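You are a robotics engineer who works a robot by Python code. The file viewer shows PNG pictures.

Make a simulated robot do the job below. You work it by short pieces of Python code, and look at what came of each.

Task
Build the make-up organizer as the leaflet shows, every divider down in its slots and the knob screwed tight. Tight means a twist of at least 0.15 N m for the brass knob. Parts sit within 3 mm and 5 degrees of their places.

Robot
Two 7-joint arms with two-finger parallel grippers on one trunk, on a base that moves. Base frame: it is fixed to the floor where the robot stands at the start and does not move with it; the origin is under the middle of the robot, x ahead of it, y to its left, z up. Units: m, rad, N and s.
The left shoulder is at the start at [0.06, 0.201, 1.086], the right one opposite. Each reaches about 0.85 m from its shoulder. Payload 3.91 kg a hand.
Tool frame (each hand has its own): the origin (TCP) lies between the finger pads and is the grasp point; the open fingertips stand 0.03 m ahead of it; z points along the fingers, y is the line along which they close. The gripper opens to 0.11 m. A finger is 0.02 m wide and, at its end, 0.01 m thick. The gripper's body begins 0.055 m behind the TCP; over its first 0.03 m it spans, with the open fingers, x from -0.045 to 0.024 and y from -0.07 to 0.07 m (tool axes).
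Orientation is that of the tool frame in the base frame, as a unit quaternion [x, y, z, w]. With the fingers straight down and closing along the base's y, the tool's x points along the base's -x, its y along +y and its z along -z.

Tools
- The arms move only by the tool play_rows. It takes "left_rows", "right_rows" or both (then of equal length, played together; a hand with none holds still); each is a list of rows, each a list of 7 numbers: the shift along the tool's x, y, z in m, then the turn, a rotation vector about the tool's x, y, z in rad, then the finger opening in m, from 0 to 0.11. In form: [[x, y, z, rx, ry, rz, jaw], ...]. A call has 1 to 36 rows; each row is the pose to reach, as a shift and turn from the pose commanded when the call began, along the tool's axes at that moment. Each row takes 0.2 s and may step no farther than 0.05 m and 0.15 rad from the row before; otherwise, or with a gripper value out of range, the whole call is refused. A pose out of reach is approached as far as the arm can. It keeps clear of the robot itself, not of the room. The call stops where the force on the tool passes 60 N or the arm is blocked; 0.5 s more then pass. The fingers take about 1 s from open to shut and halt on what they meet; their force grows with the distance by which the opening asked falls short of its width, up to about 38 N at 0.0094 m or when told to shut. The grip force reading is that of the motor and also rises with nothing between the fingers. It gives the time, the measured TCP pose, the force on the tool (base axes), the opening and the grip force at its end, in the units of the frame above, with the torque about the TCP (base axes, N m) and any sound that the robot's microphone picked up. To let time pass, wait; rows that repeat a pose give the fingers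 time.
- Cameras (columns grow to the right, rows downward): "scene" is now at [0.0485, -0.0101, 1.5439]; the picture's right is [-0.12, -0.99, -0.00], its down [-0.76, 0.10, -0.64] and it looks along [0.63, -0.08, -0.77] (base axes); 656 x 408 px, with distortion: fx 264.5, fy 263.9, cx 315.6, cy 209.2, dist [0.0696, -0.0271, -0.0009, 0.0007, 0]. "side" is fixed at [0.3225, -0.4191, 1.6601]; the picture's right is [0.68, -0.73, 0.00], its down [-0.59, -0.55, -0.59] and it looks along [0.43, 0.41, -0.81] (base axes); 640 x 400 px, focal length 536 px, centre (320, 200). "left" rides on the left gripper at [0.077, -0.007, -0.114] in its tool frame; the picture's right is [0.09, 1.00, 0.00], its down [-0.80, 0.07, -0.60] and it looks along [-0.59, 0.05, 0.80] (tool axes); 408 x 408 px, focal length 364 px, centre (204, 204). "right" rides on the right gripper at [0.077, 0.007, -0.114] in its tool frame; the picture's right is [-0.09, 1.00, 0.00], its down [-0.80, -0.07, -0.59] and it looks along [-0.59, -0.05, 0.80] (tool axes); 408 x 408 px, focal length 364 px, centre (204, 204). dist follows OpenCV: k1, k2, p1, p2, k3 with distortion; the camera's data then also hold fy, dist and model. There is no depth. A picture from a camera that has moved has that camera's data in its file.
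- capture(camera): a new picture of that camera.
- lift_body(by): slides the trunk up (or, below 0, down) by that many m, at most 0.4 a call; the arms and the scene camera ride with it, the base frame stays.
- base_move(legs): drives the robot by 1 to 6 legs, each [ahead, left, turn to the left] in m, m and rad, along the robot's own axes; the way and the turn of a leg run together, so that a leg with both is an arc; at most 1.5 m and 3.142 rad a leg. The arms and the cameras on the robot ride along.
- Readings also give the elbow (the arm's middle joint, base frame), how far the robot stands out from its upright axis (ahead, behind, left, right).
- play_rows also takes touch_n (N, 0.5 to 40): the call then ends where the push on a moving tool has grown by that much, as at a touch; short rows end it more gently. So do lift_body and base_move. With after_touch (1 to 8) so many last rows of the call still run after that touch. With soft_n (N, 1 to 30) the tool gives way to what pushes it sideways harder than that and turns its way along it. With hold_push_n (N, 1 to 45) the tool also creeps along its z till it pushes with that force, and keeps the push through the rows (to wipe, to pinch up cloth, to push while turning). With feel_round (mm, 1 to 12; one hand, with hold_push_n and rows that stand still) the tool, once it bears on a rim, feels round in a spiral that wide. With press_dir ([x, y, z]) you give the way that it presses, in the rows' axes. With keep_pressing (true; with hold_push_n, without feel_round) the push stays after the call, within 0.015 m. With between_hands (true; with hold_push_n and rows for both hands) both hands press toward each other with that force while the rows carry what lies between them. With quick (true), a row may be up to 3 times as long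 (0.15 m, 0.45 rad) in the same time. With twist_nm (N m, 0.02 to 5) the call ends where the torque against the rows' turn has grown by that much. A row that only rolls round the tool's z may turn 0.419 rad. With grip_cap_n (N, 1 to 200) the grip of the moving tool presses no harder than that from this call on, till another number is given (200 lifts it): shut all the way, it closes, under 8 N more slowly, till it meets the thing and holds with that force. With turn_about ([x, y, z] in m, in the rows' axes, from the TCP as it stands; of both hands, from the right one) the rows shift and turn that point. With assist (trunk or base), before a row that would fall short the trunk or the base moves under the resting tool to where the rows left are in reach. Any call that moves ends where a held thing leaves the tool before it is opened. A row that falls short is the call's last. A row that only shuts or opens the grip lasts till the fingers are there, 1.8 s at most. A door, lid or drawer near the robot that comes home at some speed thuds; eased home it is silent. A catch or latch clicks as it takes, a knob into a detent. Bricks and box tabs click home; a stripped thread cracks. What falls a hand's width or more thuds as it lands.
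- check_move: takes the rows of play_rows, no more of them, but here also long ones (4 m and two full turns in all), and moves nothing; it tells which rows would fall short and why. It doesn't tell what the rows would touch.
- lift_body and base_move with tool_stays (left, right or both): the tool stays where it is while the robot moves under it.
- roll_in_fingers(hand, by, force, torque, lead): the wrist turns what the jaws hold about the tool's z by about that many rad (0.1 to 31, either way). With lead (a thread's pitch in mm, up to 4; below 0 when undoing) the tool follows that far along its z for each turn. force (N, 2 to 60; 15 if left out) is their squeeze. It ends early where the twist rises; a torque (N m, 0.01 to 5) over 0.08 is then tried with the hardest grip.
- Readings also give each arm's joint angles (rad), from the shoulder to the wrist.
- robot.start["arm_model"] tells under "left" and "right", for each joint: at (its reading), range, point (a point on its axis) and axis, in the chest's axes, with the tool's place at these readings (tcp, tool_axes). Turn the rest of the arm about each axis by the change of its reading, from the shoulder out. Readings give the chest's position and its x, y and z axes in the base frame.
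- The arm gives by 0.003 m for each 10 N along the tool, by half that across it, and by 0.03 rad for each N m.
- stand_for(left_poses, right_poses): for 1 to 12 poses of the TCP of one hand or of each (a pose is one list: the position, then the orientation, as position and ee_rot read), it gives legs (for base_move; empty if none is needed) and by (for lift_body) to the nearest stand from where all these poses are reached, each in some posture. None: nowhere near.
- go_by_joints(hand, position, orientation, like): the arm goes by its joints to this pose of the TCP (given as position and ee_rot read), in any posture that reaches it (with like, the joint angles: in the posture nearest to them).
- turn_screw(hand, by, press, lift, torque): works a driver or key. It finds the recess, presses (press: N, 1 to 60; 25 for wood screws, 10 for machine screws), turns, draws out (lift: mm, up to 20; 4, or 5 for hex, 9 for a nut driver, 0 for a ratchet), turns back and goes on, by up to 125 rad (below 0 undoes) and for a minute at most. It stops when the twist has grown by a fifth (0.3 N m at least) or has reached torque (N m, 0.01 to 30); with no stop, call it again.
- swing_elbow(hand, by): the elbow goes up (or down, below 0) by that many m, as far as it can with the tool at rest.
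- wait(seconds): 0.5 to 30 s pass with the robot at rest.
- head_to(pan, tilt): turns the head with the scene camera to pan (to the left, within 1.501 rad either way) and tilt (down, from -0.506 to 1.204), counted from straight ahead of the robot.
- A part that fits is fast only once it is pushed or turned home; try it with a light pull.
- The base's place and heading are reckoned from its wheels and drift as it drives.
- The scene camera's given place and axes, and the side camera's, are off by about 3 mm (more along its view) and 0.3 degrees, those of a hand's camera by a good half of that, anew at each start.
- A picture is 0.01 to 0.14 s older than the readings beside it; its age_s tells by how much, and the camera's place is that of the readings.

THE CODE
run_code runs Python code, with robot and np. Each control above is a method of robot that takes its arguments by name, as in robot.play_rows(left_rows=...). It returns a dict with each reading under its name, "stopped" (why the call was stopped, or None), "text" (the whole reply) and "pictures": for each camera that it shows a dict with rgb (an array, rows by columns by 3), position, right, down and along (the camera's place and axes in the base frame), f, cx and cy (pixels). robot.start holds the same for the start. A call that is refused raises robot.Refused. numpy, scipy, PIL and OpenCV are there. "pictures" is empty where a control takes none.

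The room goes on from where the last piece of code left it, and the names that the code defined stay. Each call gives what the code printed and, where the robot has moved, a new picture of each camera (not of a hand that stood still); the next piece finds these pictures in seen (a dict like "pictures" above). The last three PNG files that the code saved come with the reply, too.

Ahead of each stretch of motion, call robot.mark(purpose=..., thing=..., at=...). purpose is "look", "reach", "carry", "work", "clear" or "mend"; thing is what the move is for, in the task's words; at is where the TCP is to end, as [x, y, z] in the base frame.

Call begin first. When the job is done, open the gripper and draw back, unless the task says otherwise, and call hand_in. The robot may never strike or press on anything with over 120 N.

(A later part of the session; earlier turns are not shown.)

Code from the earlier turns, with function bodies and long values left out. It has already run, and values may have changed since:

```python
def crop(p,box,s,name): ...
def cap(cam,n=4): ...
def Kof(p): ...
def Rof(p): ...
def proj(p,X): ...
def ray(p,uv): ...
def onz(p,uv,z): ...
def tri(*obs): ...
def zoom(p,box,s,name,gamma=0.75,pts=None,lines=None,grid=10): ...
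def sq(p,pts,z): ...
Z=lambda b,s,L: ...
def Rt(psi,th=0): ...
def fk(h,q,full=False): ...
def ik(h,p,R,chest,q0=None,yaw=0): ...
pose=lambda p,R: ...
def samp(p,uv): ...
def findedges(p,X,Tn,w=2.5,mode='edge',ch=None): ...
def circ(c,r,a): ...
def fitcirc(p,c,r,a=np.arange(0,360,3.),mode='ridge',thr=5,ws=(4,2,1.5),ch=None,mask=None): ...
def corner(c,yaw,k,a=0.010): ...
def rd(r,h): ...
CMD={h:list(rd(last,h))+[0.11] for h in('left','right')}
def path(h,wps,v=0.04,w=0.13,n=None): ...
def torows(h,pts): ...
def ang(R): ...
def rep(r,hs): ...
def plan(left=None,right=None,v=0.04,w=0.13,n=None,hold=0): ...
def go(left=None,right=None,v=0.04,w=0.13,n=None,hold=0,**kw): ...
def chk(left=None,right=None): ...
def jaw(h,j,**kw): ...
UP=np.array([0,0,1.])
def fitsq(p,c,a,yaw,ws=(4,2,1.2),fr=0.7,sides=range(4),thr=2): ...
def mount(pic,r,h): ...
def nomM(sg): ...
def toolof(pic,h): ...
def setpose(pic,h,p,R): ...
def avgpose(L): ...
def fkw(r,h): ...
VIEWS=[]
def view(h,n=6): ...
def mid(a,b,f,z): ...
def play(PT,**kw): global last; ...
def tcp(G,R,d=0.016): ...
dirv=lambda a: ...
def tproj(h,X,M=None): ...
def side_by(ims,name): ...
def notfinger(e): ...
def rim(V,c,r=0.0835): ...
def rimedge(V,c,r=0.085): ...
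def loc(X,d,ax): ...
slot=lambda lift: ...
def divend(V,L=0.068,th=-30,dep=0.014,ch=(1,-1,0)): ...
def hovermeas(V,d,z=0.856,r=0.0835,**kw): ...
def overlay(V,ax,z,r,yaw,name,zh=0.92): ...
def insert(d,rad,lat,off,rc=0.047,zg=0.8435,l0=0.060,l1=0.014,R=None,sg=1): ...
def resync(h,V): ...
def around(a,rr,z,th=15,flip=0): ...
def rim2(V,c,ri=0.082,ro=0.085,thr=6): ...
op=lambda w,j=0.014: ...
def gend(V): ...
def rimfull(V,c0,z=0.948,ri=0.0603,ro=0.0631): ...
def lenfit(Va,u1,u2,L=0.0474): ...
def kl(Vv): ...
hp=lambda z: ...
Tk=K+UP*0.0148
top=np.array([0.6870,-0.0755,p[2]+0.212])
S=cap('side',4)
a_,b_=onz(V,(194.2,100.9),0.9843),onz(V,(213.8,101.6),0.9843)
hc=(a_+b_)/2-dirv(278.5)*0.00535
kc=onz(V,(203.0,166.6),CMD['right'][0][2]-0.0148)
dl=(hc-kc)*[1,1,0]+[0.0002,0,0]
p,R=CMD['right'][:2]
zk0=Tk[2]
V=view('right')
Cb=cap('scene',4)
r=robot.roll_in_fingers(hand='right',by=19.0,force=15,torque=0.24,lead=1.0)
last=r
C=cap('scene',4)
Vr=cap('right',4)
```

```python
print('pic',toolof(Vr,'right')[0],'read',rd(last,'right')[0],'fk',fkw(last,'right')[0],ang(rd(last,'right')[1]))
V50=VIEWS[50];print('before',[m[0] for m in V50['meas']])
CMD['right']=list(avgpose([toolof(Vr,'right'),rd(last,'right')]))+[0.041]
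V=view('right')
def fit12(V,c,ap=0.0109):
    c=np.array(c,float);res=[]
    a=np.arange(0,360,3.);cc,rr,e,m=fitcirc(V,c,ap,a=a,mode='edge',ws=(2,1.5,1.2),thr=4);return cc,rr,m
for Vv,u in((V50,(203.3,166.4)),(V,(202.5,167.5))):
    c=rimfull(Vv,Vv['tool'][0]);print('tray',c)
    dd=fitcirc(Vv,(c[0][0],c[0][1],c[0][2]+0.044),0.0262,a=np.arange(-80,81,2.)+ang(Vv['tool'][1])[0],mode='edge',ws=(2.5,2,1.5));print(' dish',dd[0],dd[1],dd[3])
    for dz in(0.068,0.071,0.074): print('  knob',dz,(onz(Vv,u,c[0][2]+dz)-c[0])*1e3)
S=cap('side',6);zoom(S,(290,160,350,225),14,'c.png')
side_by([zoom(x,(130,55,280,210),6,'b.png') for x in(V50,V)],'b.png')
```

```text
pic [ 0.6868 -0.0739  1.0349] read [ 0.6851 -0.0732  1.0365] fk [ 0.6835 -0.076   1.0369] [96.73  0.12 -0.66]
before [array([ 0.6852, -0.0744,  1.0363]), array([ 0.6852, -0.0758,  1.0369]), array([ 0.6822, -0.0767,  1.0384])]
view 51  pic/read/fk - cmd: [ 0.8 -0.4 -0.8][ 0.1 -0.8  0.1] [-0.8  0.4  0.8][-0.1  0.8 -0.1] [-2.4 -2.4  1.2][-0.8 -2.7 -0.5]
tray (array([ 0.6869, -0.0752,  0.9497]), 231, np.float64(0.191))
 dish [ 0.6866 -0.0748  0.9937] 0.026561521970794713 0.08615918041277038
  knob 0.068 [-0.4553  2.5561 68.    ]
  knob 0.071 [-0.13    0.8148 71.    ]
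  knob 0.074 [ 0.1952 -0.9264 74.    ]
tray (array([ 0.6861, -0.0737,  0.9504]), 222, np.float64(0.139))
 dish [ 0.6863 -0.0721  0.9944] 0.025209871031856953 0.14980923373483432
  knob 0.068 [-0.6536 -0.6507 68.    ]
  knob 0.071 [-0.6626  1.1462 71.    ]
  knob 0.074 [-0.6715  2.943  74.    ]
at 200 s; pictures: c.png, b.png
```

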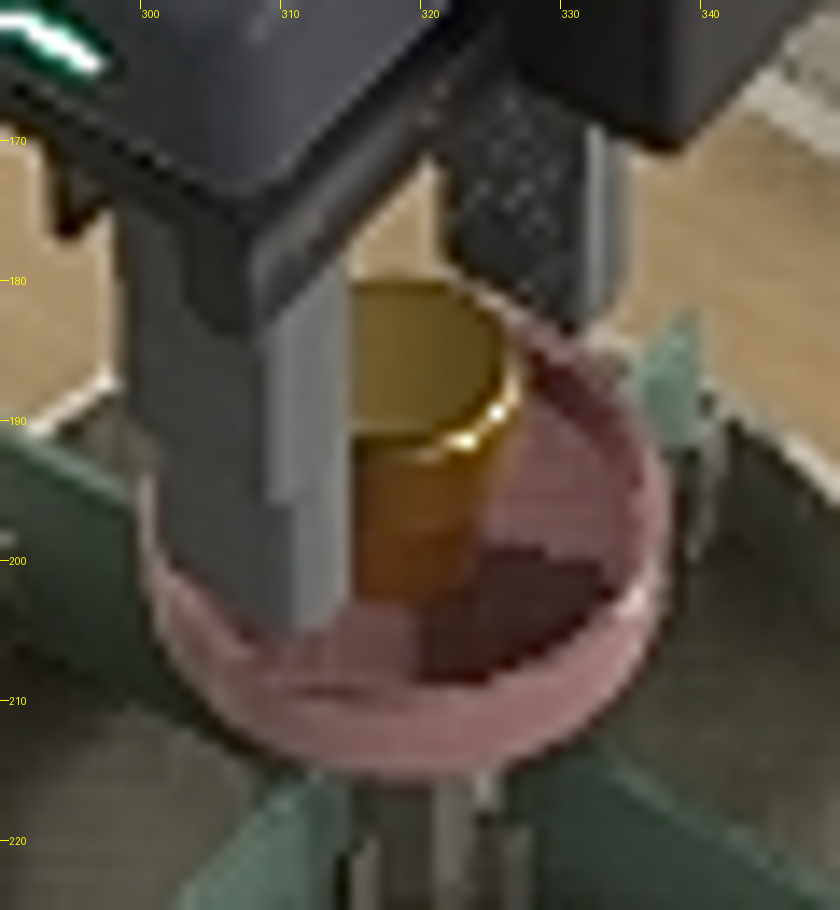

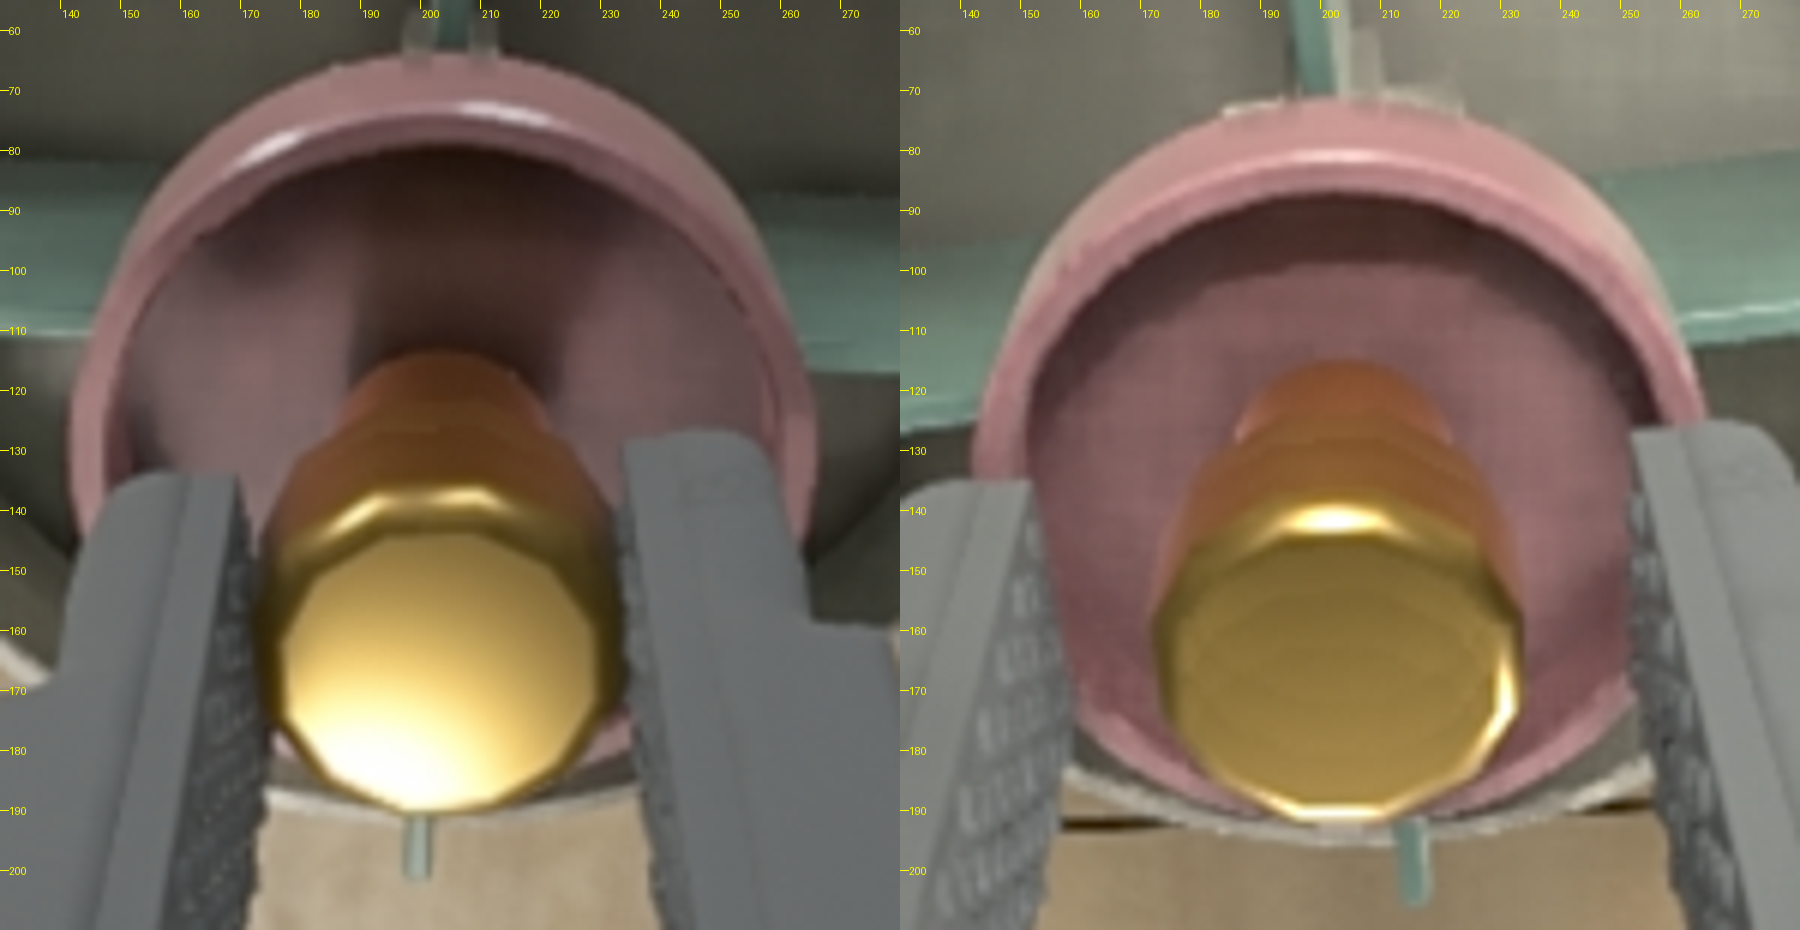

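```python
Sb=S
r=robot.roll_in_fingers(hand='right',by=13.5,force=15,torque=0.24,lead=1.0);last=r;print('\n'.join(l for l in r['text'].split('\n') if not l.startswith('left')))
C=cap('scene',4);side_by([zoom(x,(270,190,350,280),8,'b.png') for x in(Cb,C)],'b.png')
Vr=cap('right',4);zoom(Vr,(80,0,330,230),5,'a.png',grid=10);print(toolof(Vr,'right')[0],fkw(last,'right')[0],ang(rd(last,'right')[1]))
S=cap('side',6);side_by([zoom(x,(290,160,350,225),12,'c.png') for x in(Sb,S)],'c.png')
```

```text
time: 228.4
right_position: [0.6846, -0.0755, 1.0354]
right_ee_rot: [0.264, 0.964, -0.002, -0.009]
right_wrist_force: [0.0, -0.3, 0.3]
right_mean force: [-0.34, 0.78, -0.47]
right_torque: [0.0, 0.03, 0.01]
right_opening: 0.0404
right_finger_force: 0.1
right_joint angles: [-0.648, 0.698, -0.33, 1.471, -0.117, 1.148, 1.052]
right_elbow: [0.4386, -0.2198, 1.3734]
trunk travel left (down, up): [-0.529, 0.061]
robot x, y, heading: [0.1954, -0.0724, 0.083]
stands out: [0.542, 0.287, 0.323, 0.298]
chest position: [0.1962, -0.0702, 1.0852]
chest axes: [[0.9965, 0.0836, -0.0018], [-0.0836, 0.9965, -0.0004], [0.0018, 0.0006, 1.0]]
head pan, tilt: [-0.124, 0.876]
fingers rolled: 6.388
strokes: 5
stopped: the twist at the wrist rose to the torque asked for
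[ 0.6851 -0.0747  1.0365] [ 0.6824 -0.0767  1.0373] [149.37  -0.93  -0.49]
at 228 s; pictures: scene, right, side, b.png, a.png, c.png
```

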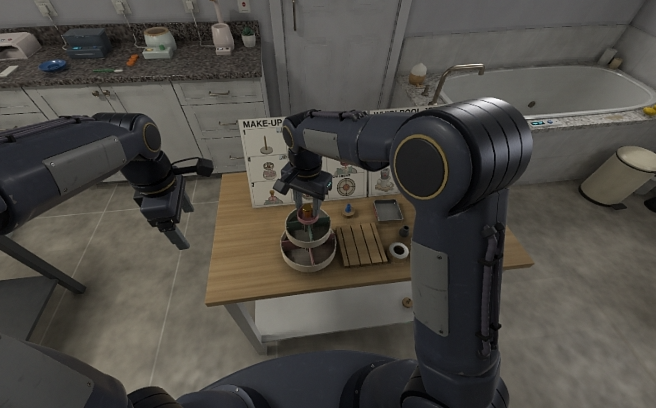

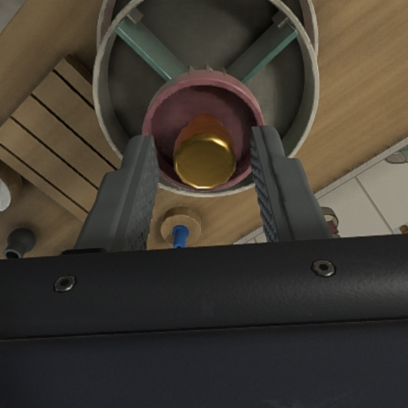

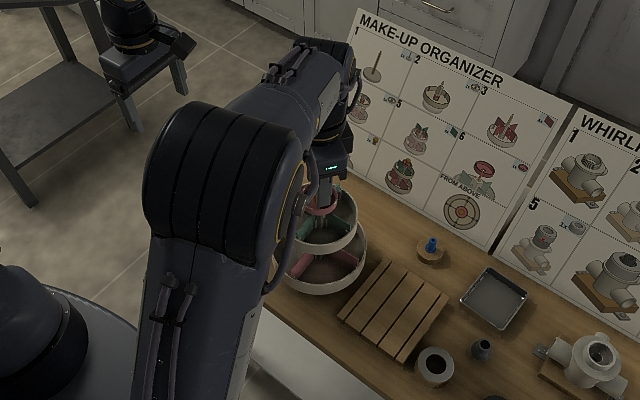

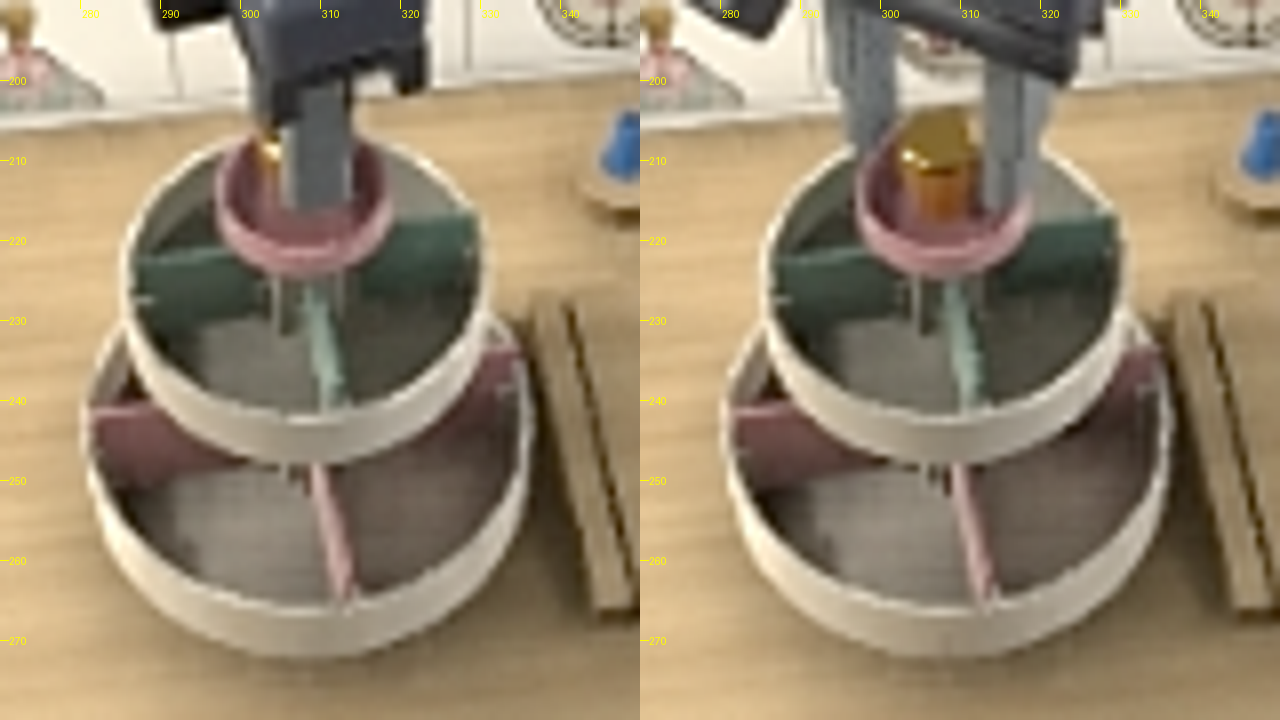

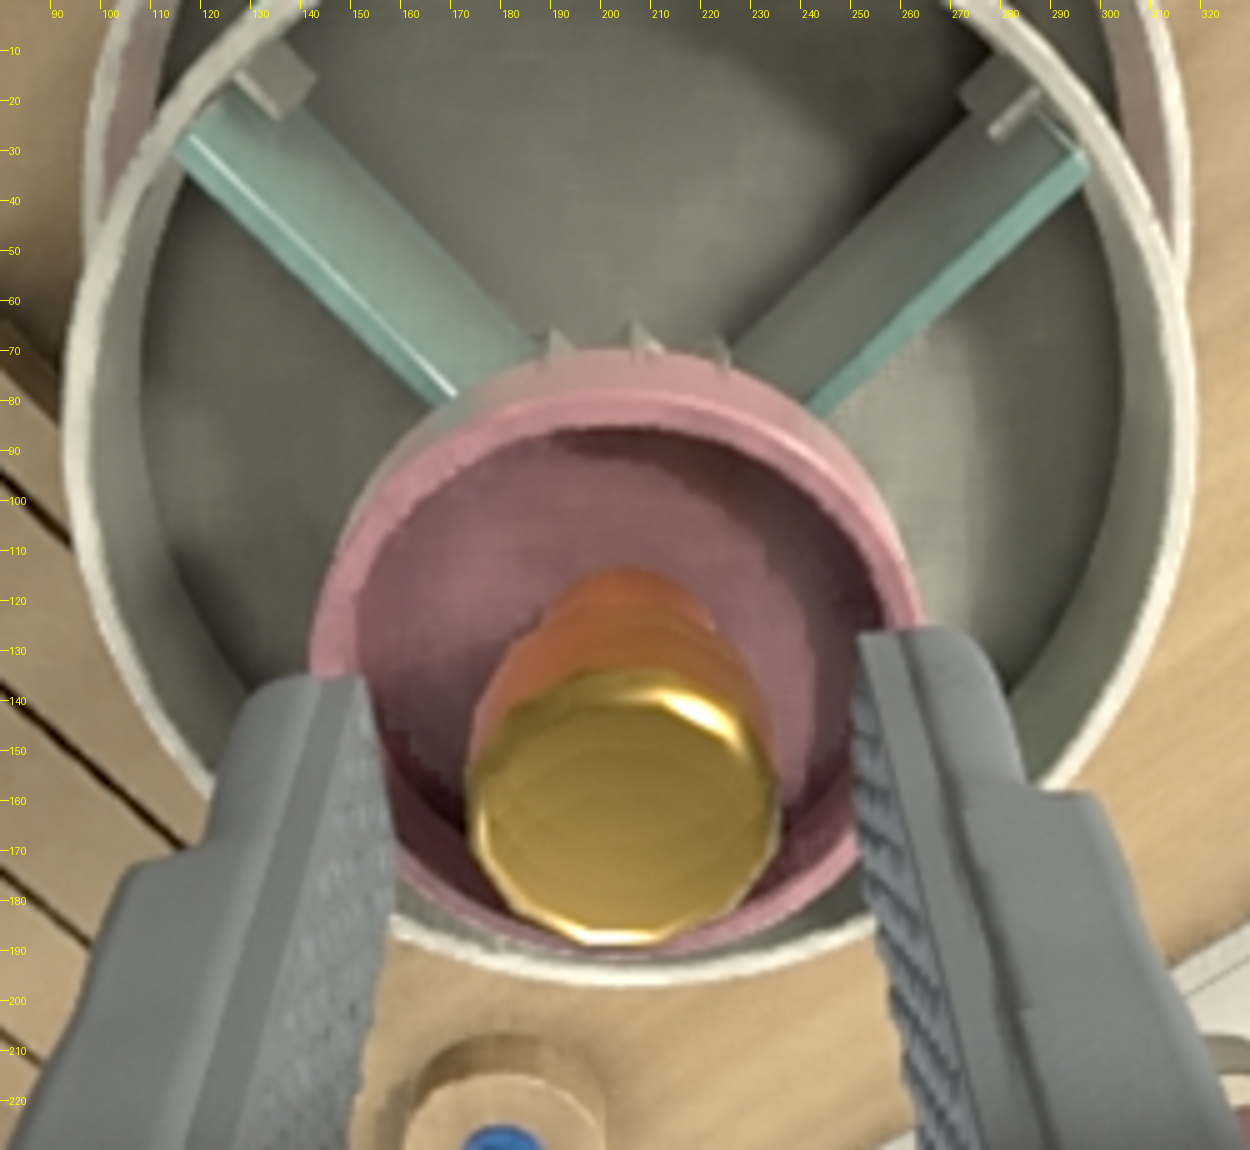

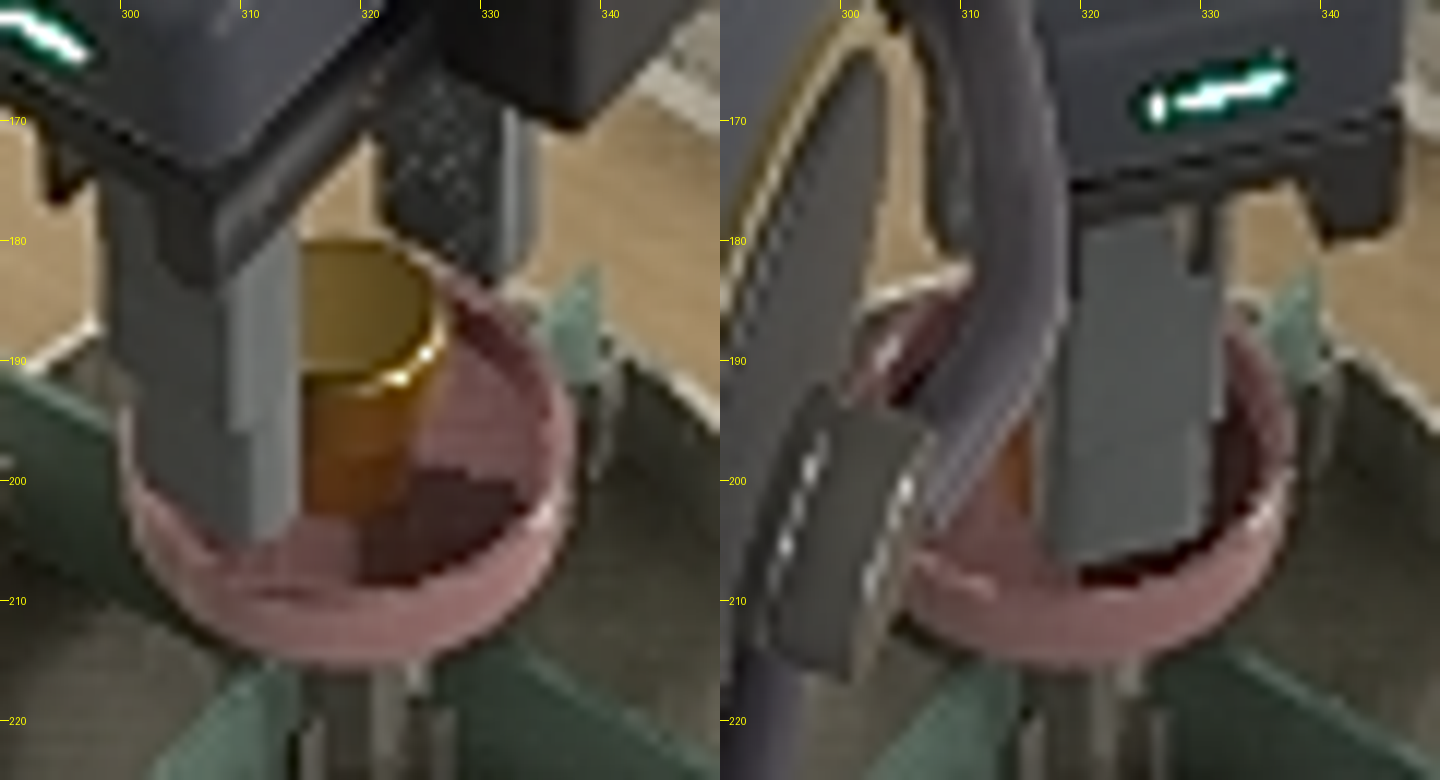

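```python
CMD['right']=list(avgpose([toolof(Vr,'right'),rd(last,'right')]))+[0.041]
V=view('right');c=rimfull(V,V['tool'][0]);print(c,[(dz,np.round((onz(V,(204.6,163.6),c[0][2]+dz)-c[0])*1e3,1)) for dz in(0.065,0.067,0.069)])
p,R=CMD['right'][:2];WR=np.array([0.60,-0.36,1.11])
robot.mark(purpose='clear',thing='brass knob',at=list(WR))
r=go(right=[(p+UP*0.035,R,0.05),(p+np.array([-0.012,-0.05,0.07]),Rt(155,0),0.065),(WR,Rt(185,0),0.10)],v=0.033)
S=cap('side',8);C=cap('scene',8);zoom(S,(255,160,385,305),8,'a.png');zoom(C,(270,190,350,280),12,'b.png')
```

```text
view 52  pic/read/fk - cmd: [0.3 0.4 0.5][ 0.4 -0.7 -0.2] [-0.3 -0.4 -0.5][-0.4  0.7  0.2] [-2.4 -1.6  1.3][-1.  -1.8  1.2]
(array([ 0.6846, -0.0743,  0.9504]), 238, np.float64(0.131)) [(0.065, array([ 0.8, -0.7, 65. ])), (0.067, array([-0.1, -0.1, 67. ])), (0.069, array([-1. ,  0.6, 69. ]))]
right t 232.3 p [ 0.5994 -0.3612  1.1087] ang [185.16  -0.1    0.23] err [-0.6 -1.2 -1.3] [3.9 2.2 2.8] F [0.5, 0.0, -0.5] T [-0.02, 0.04, -0.02] open 0.101 0.1
  >> None ["right joints allow a turn about the tool's z of: [2.967, -2.967]"]
at 232 s; pictures: scene, right, side, a.png, b.png
```

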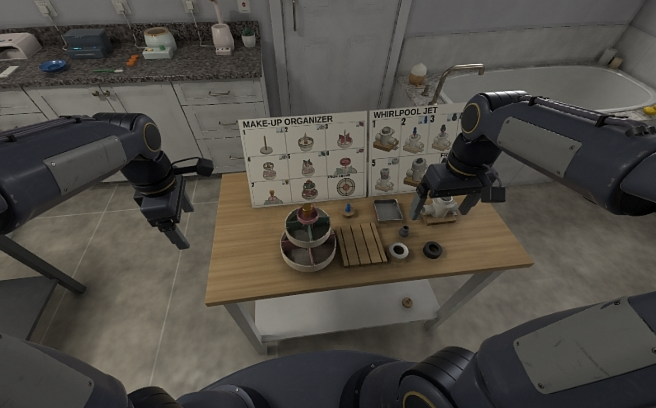

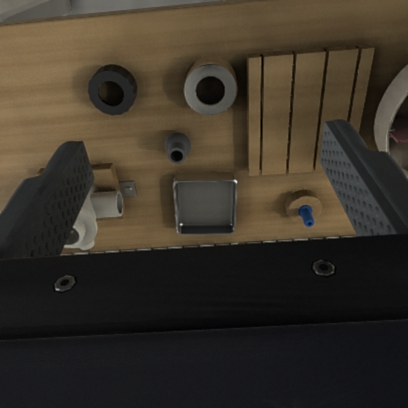

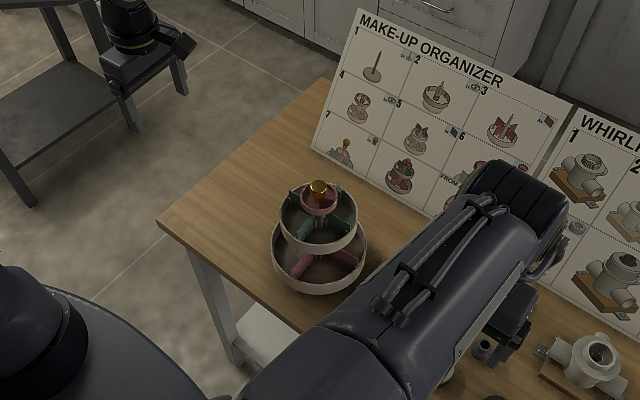

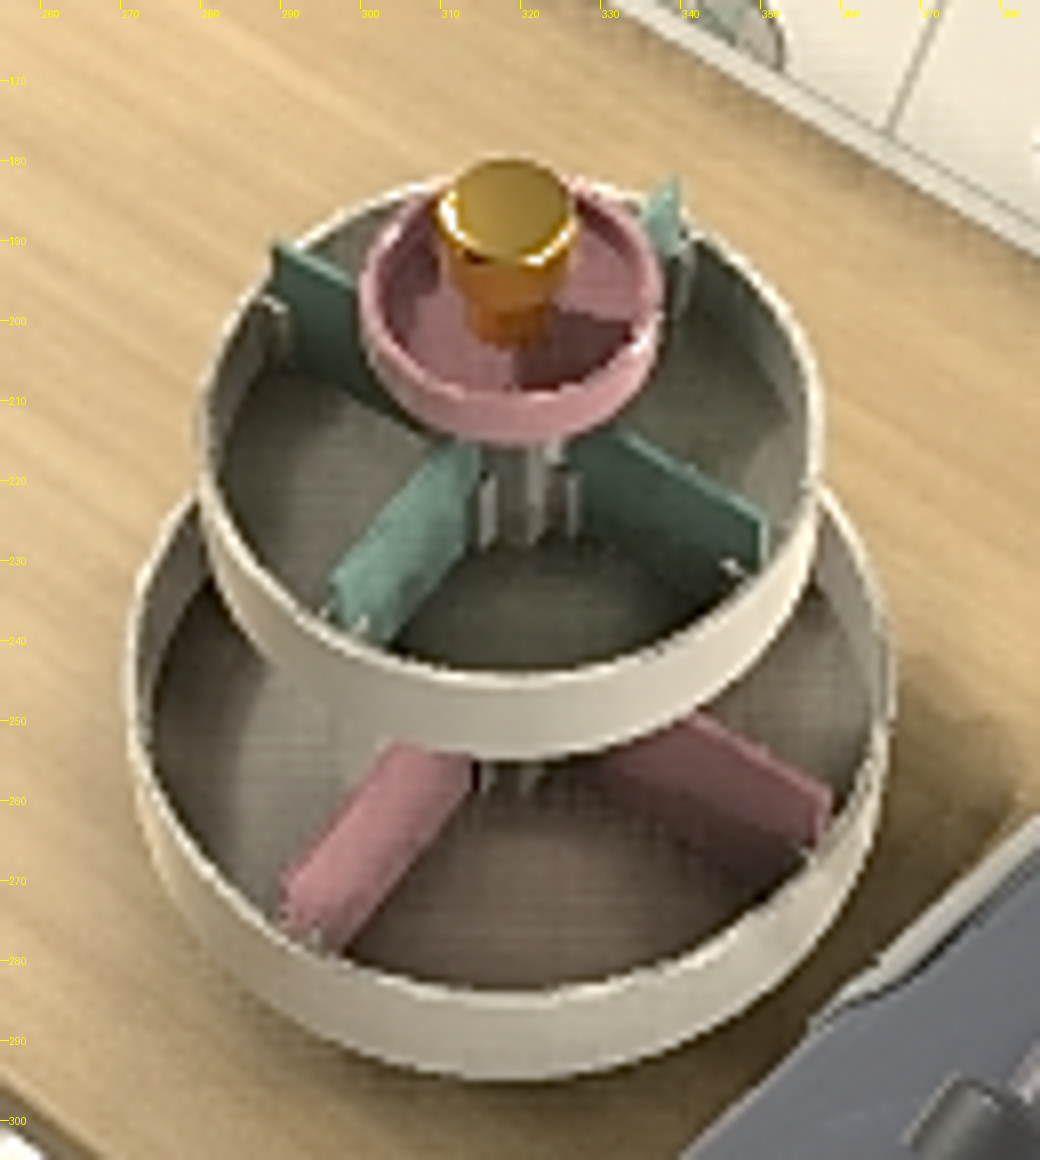

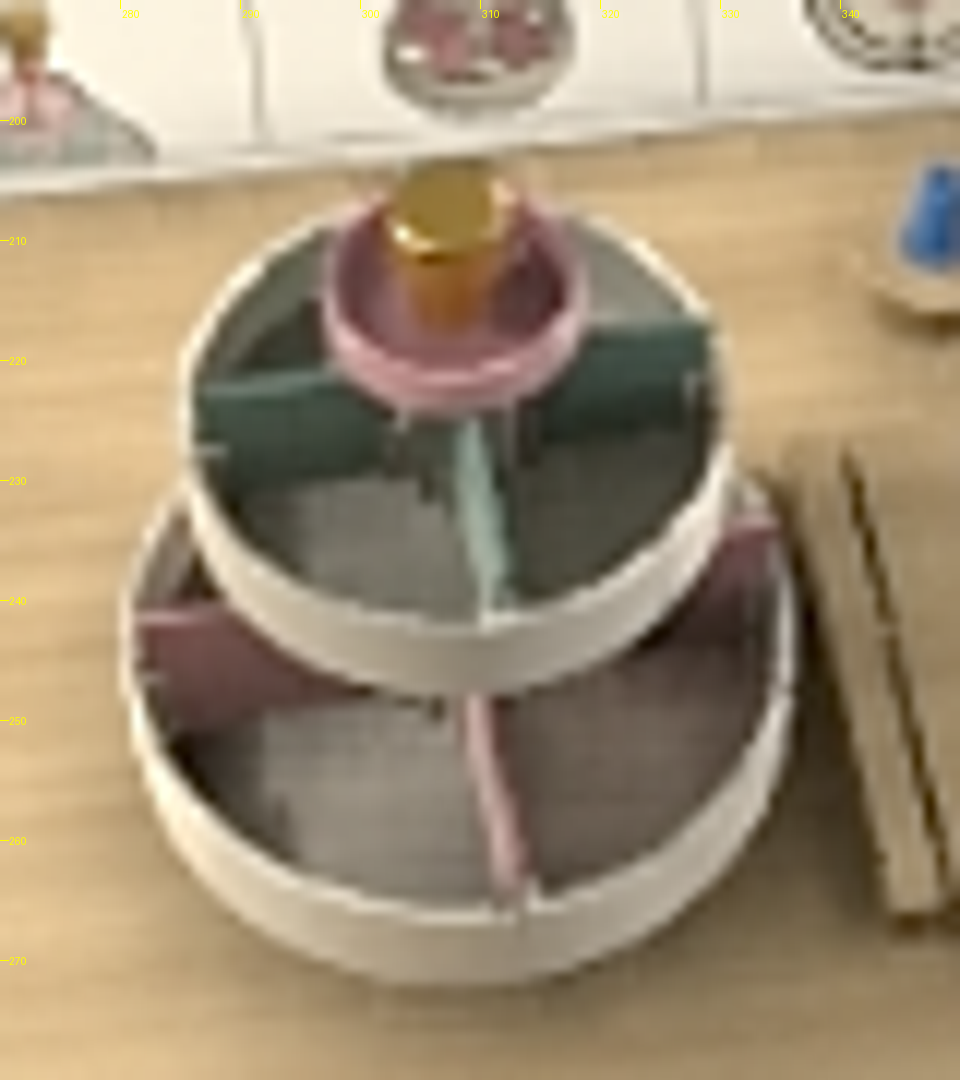

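Request:
hand_in()

```text
Handed in.
```

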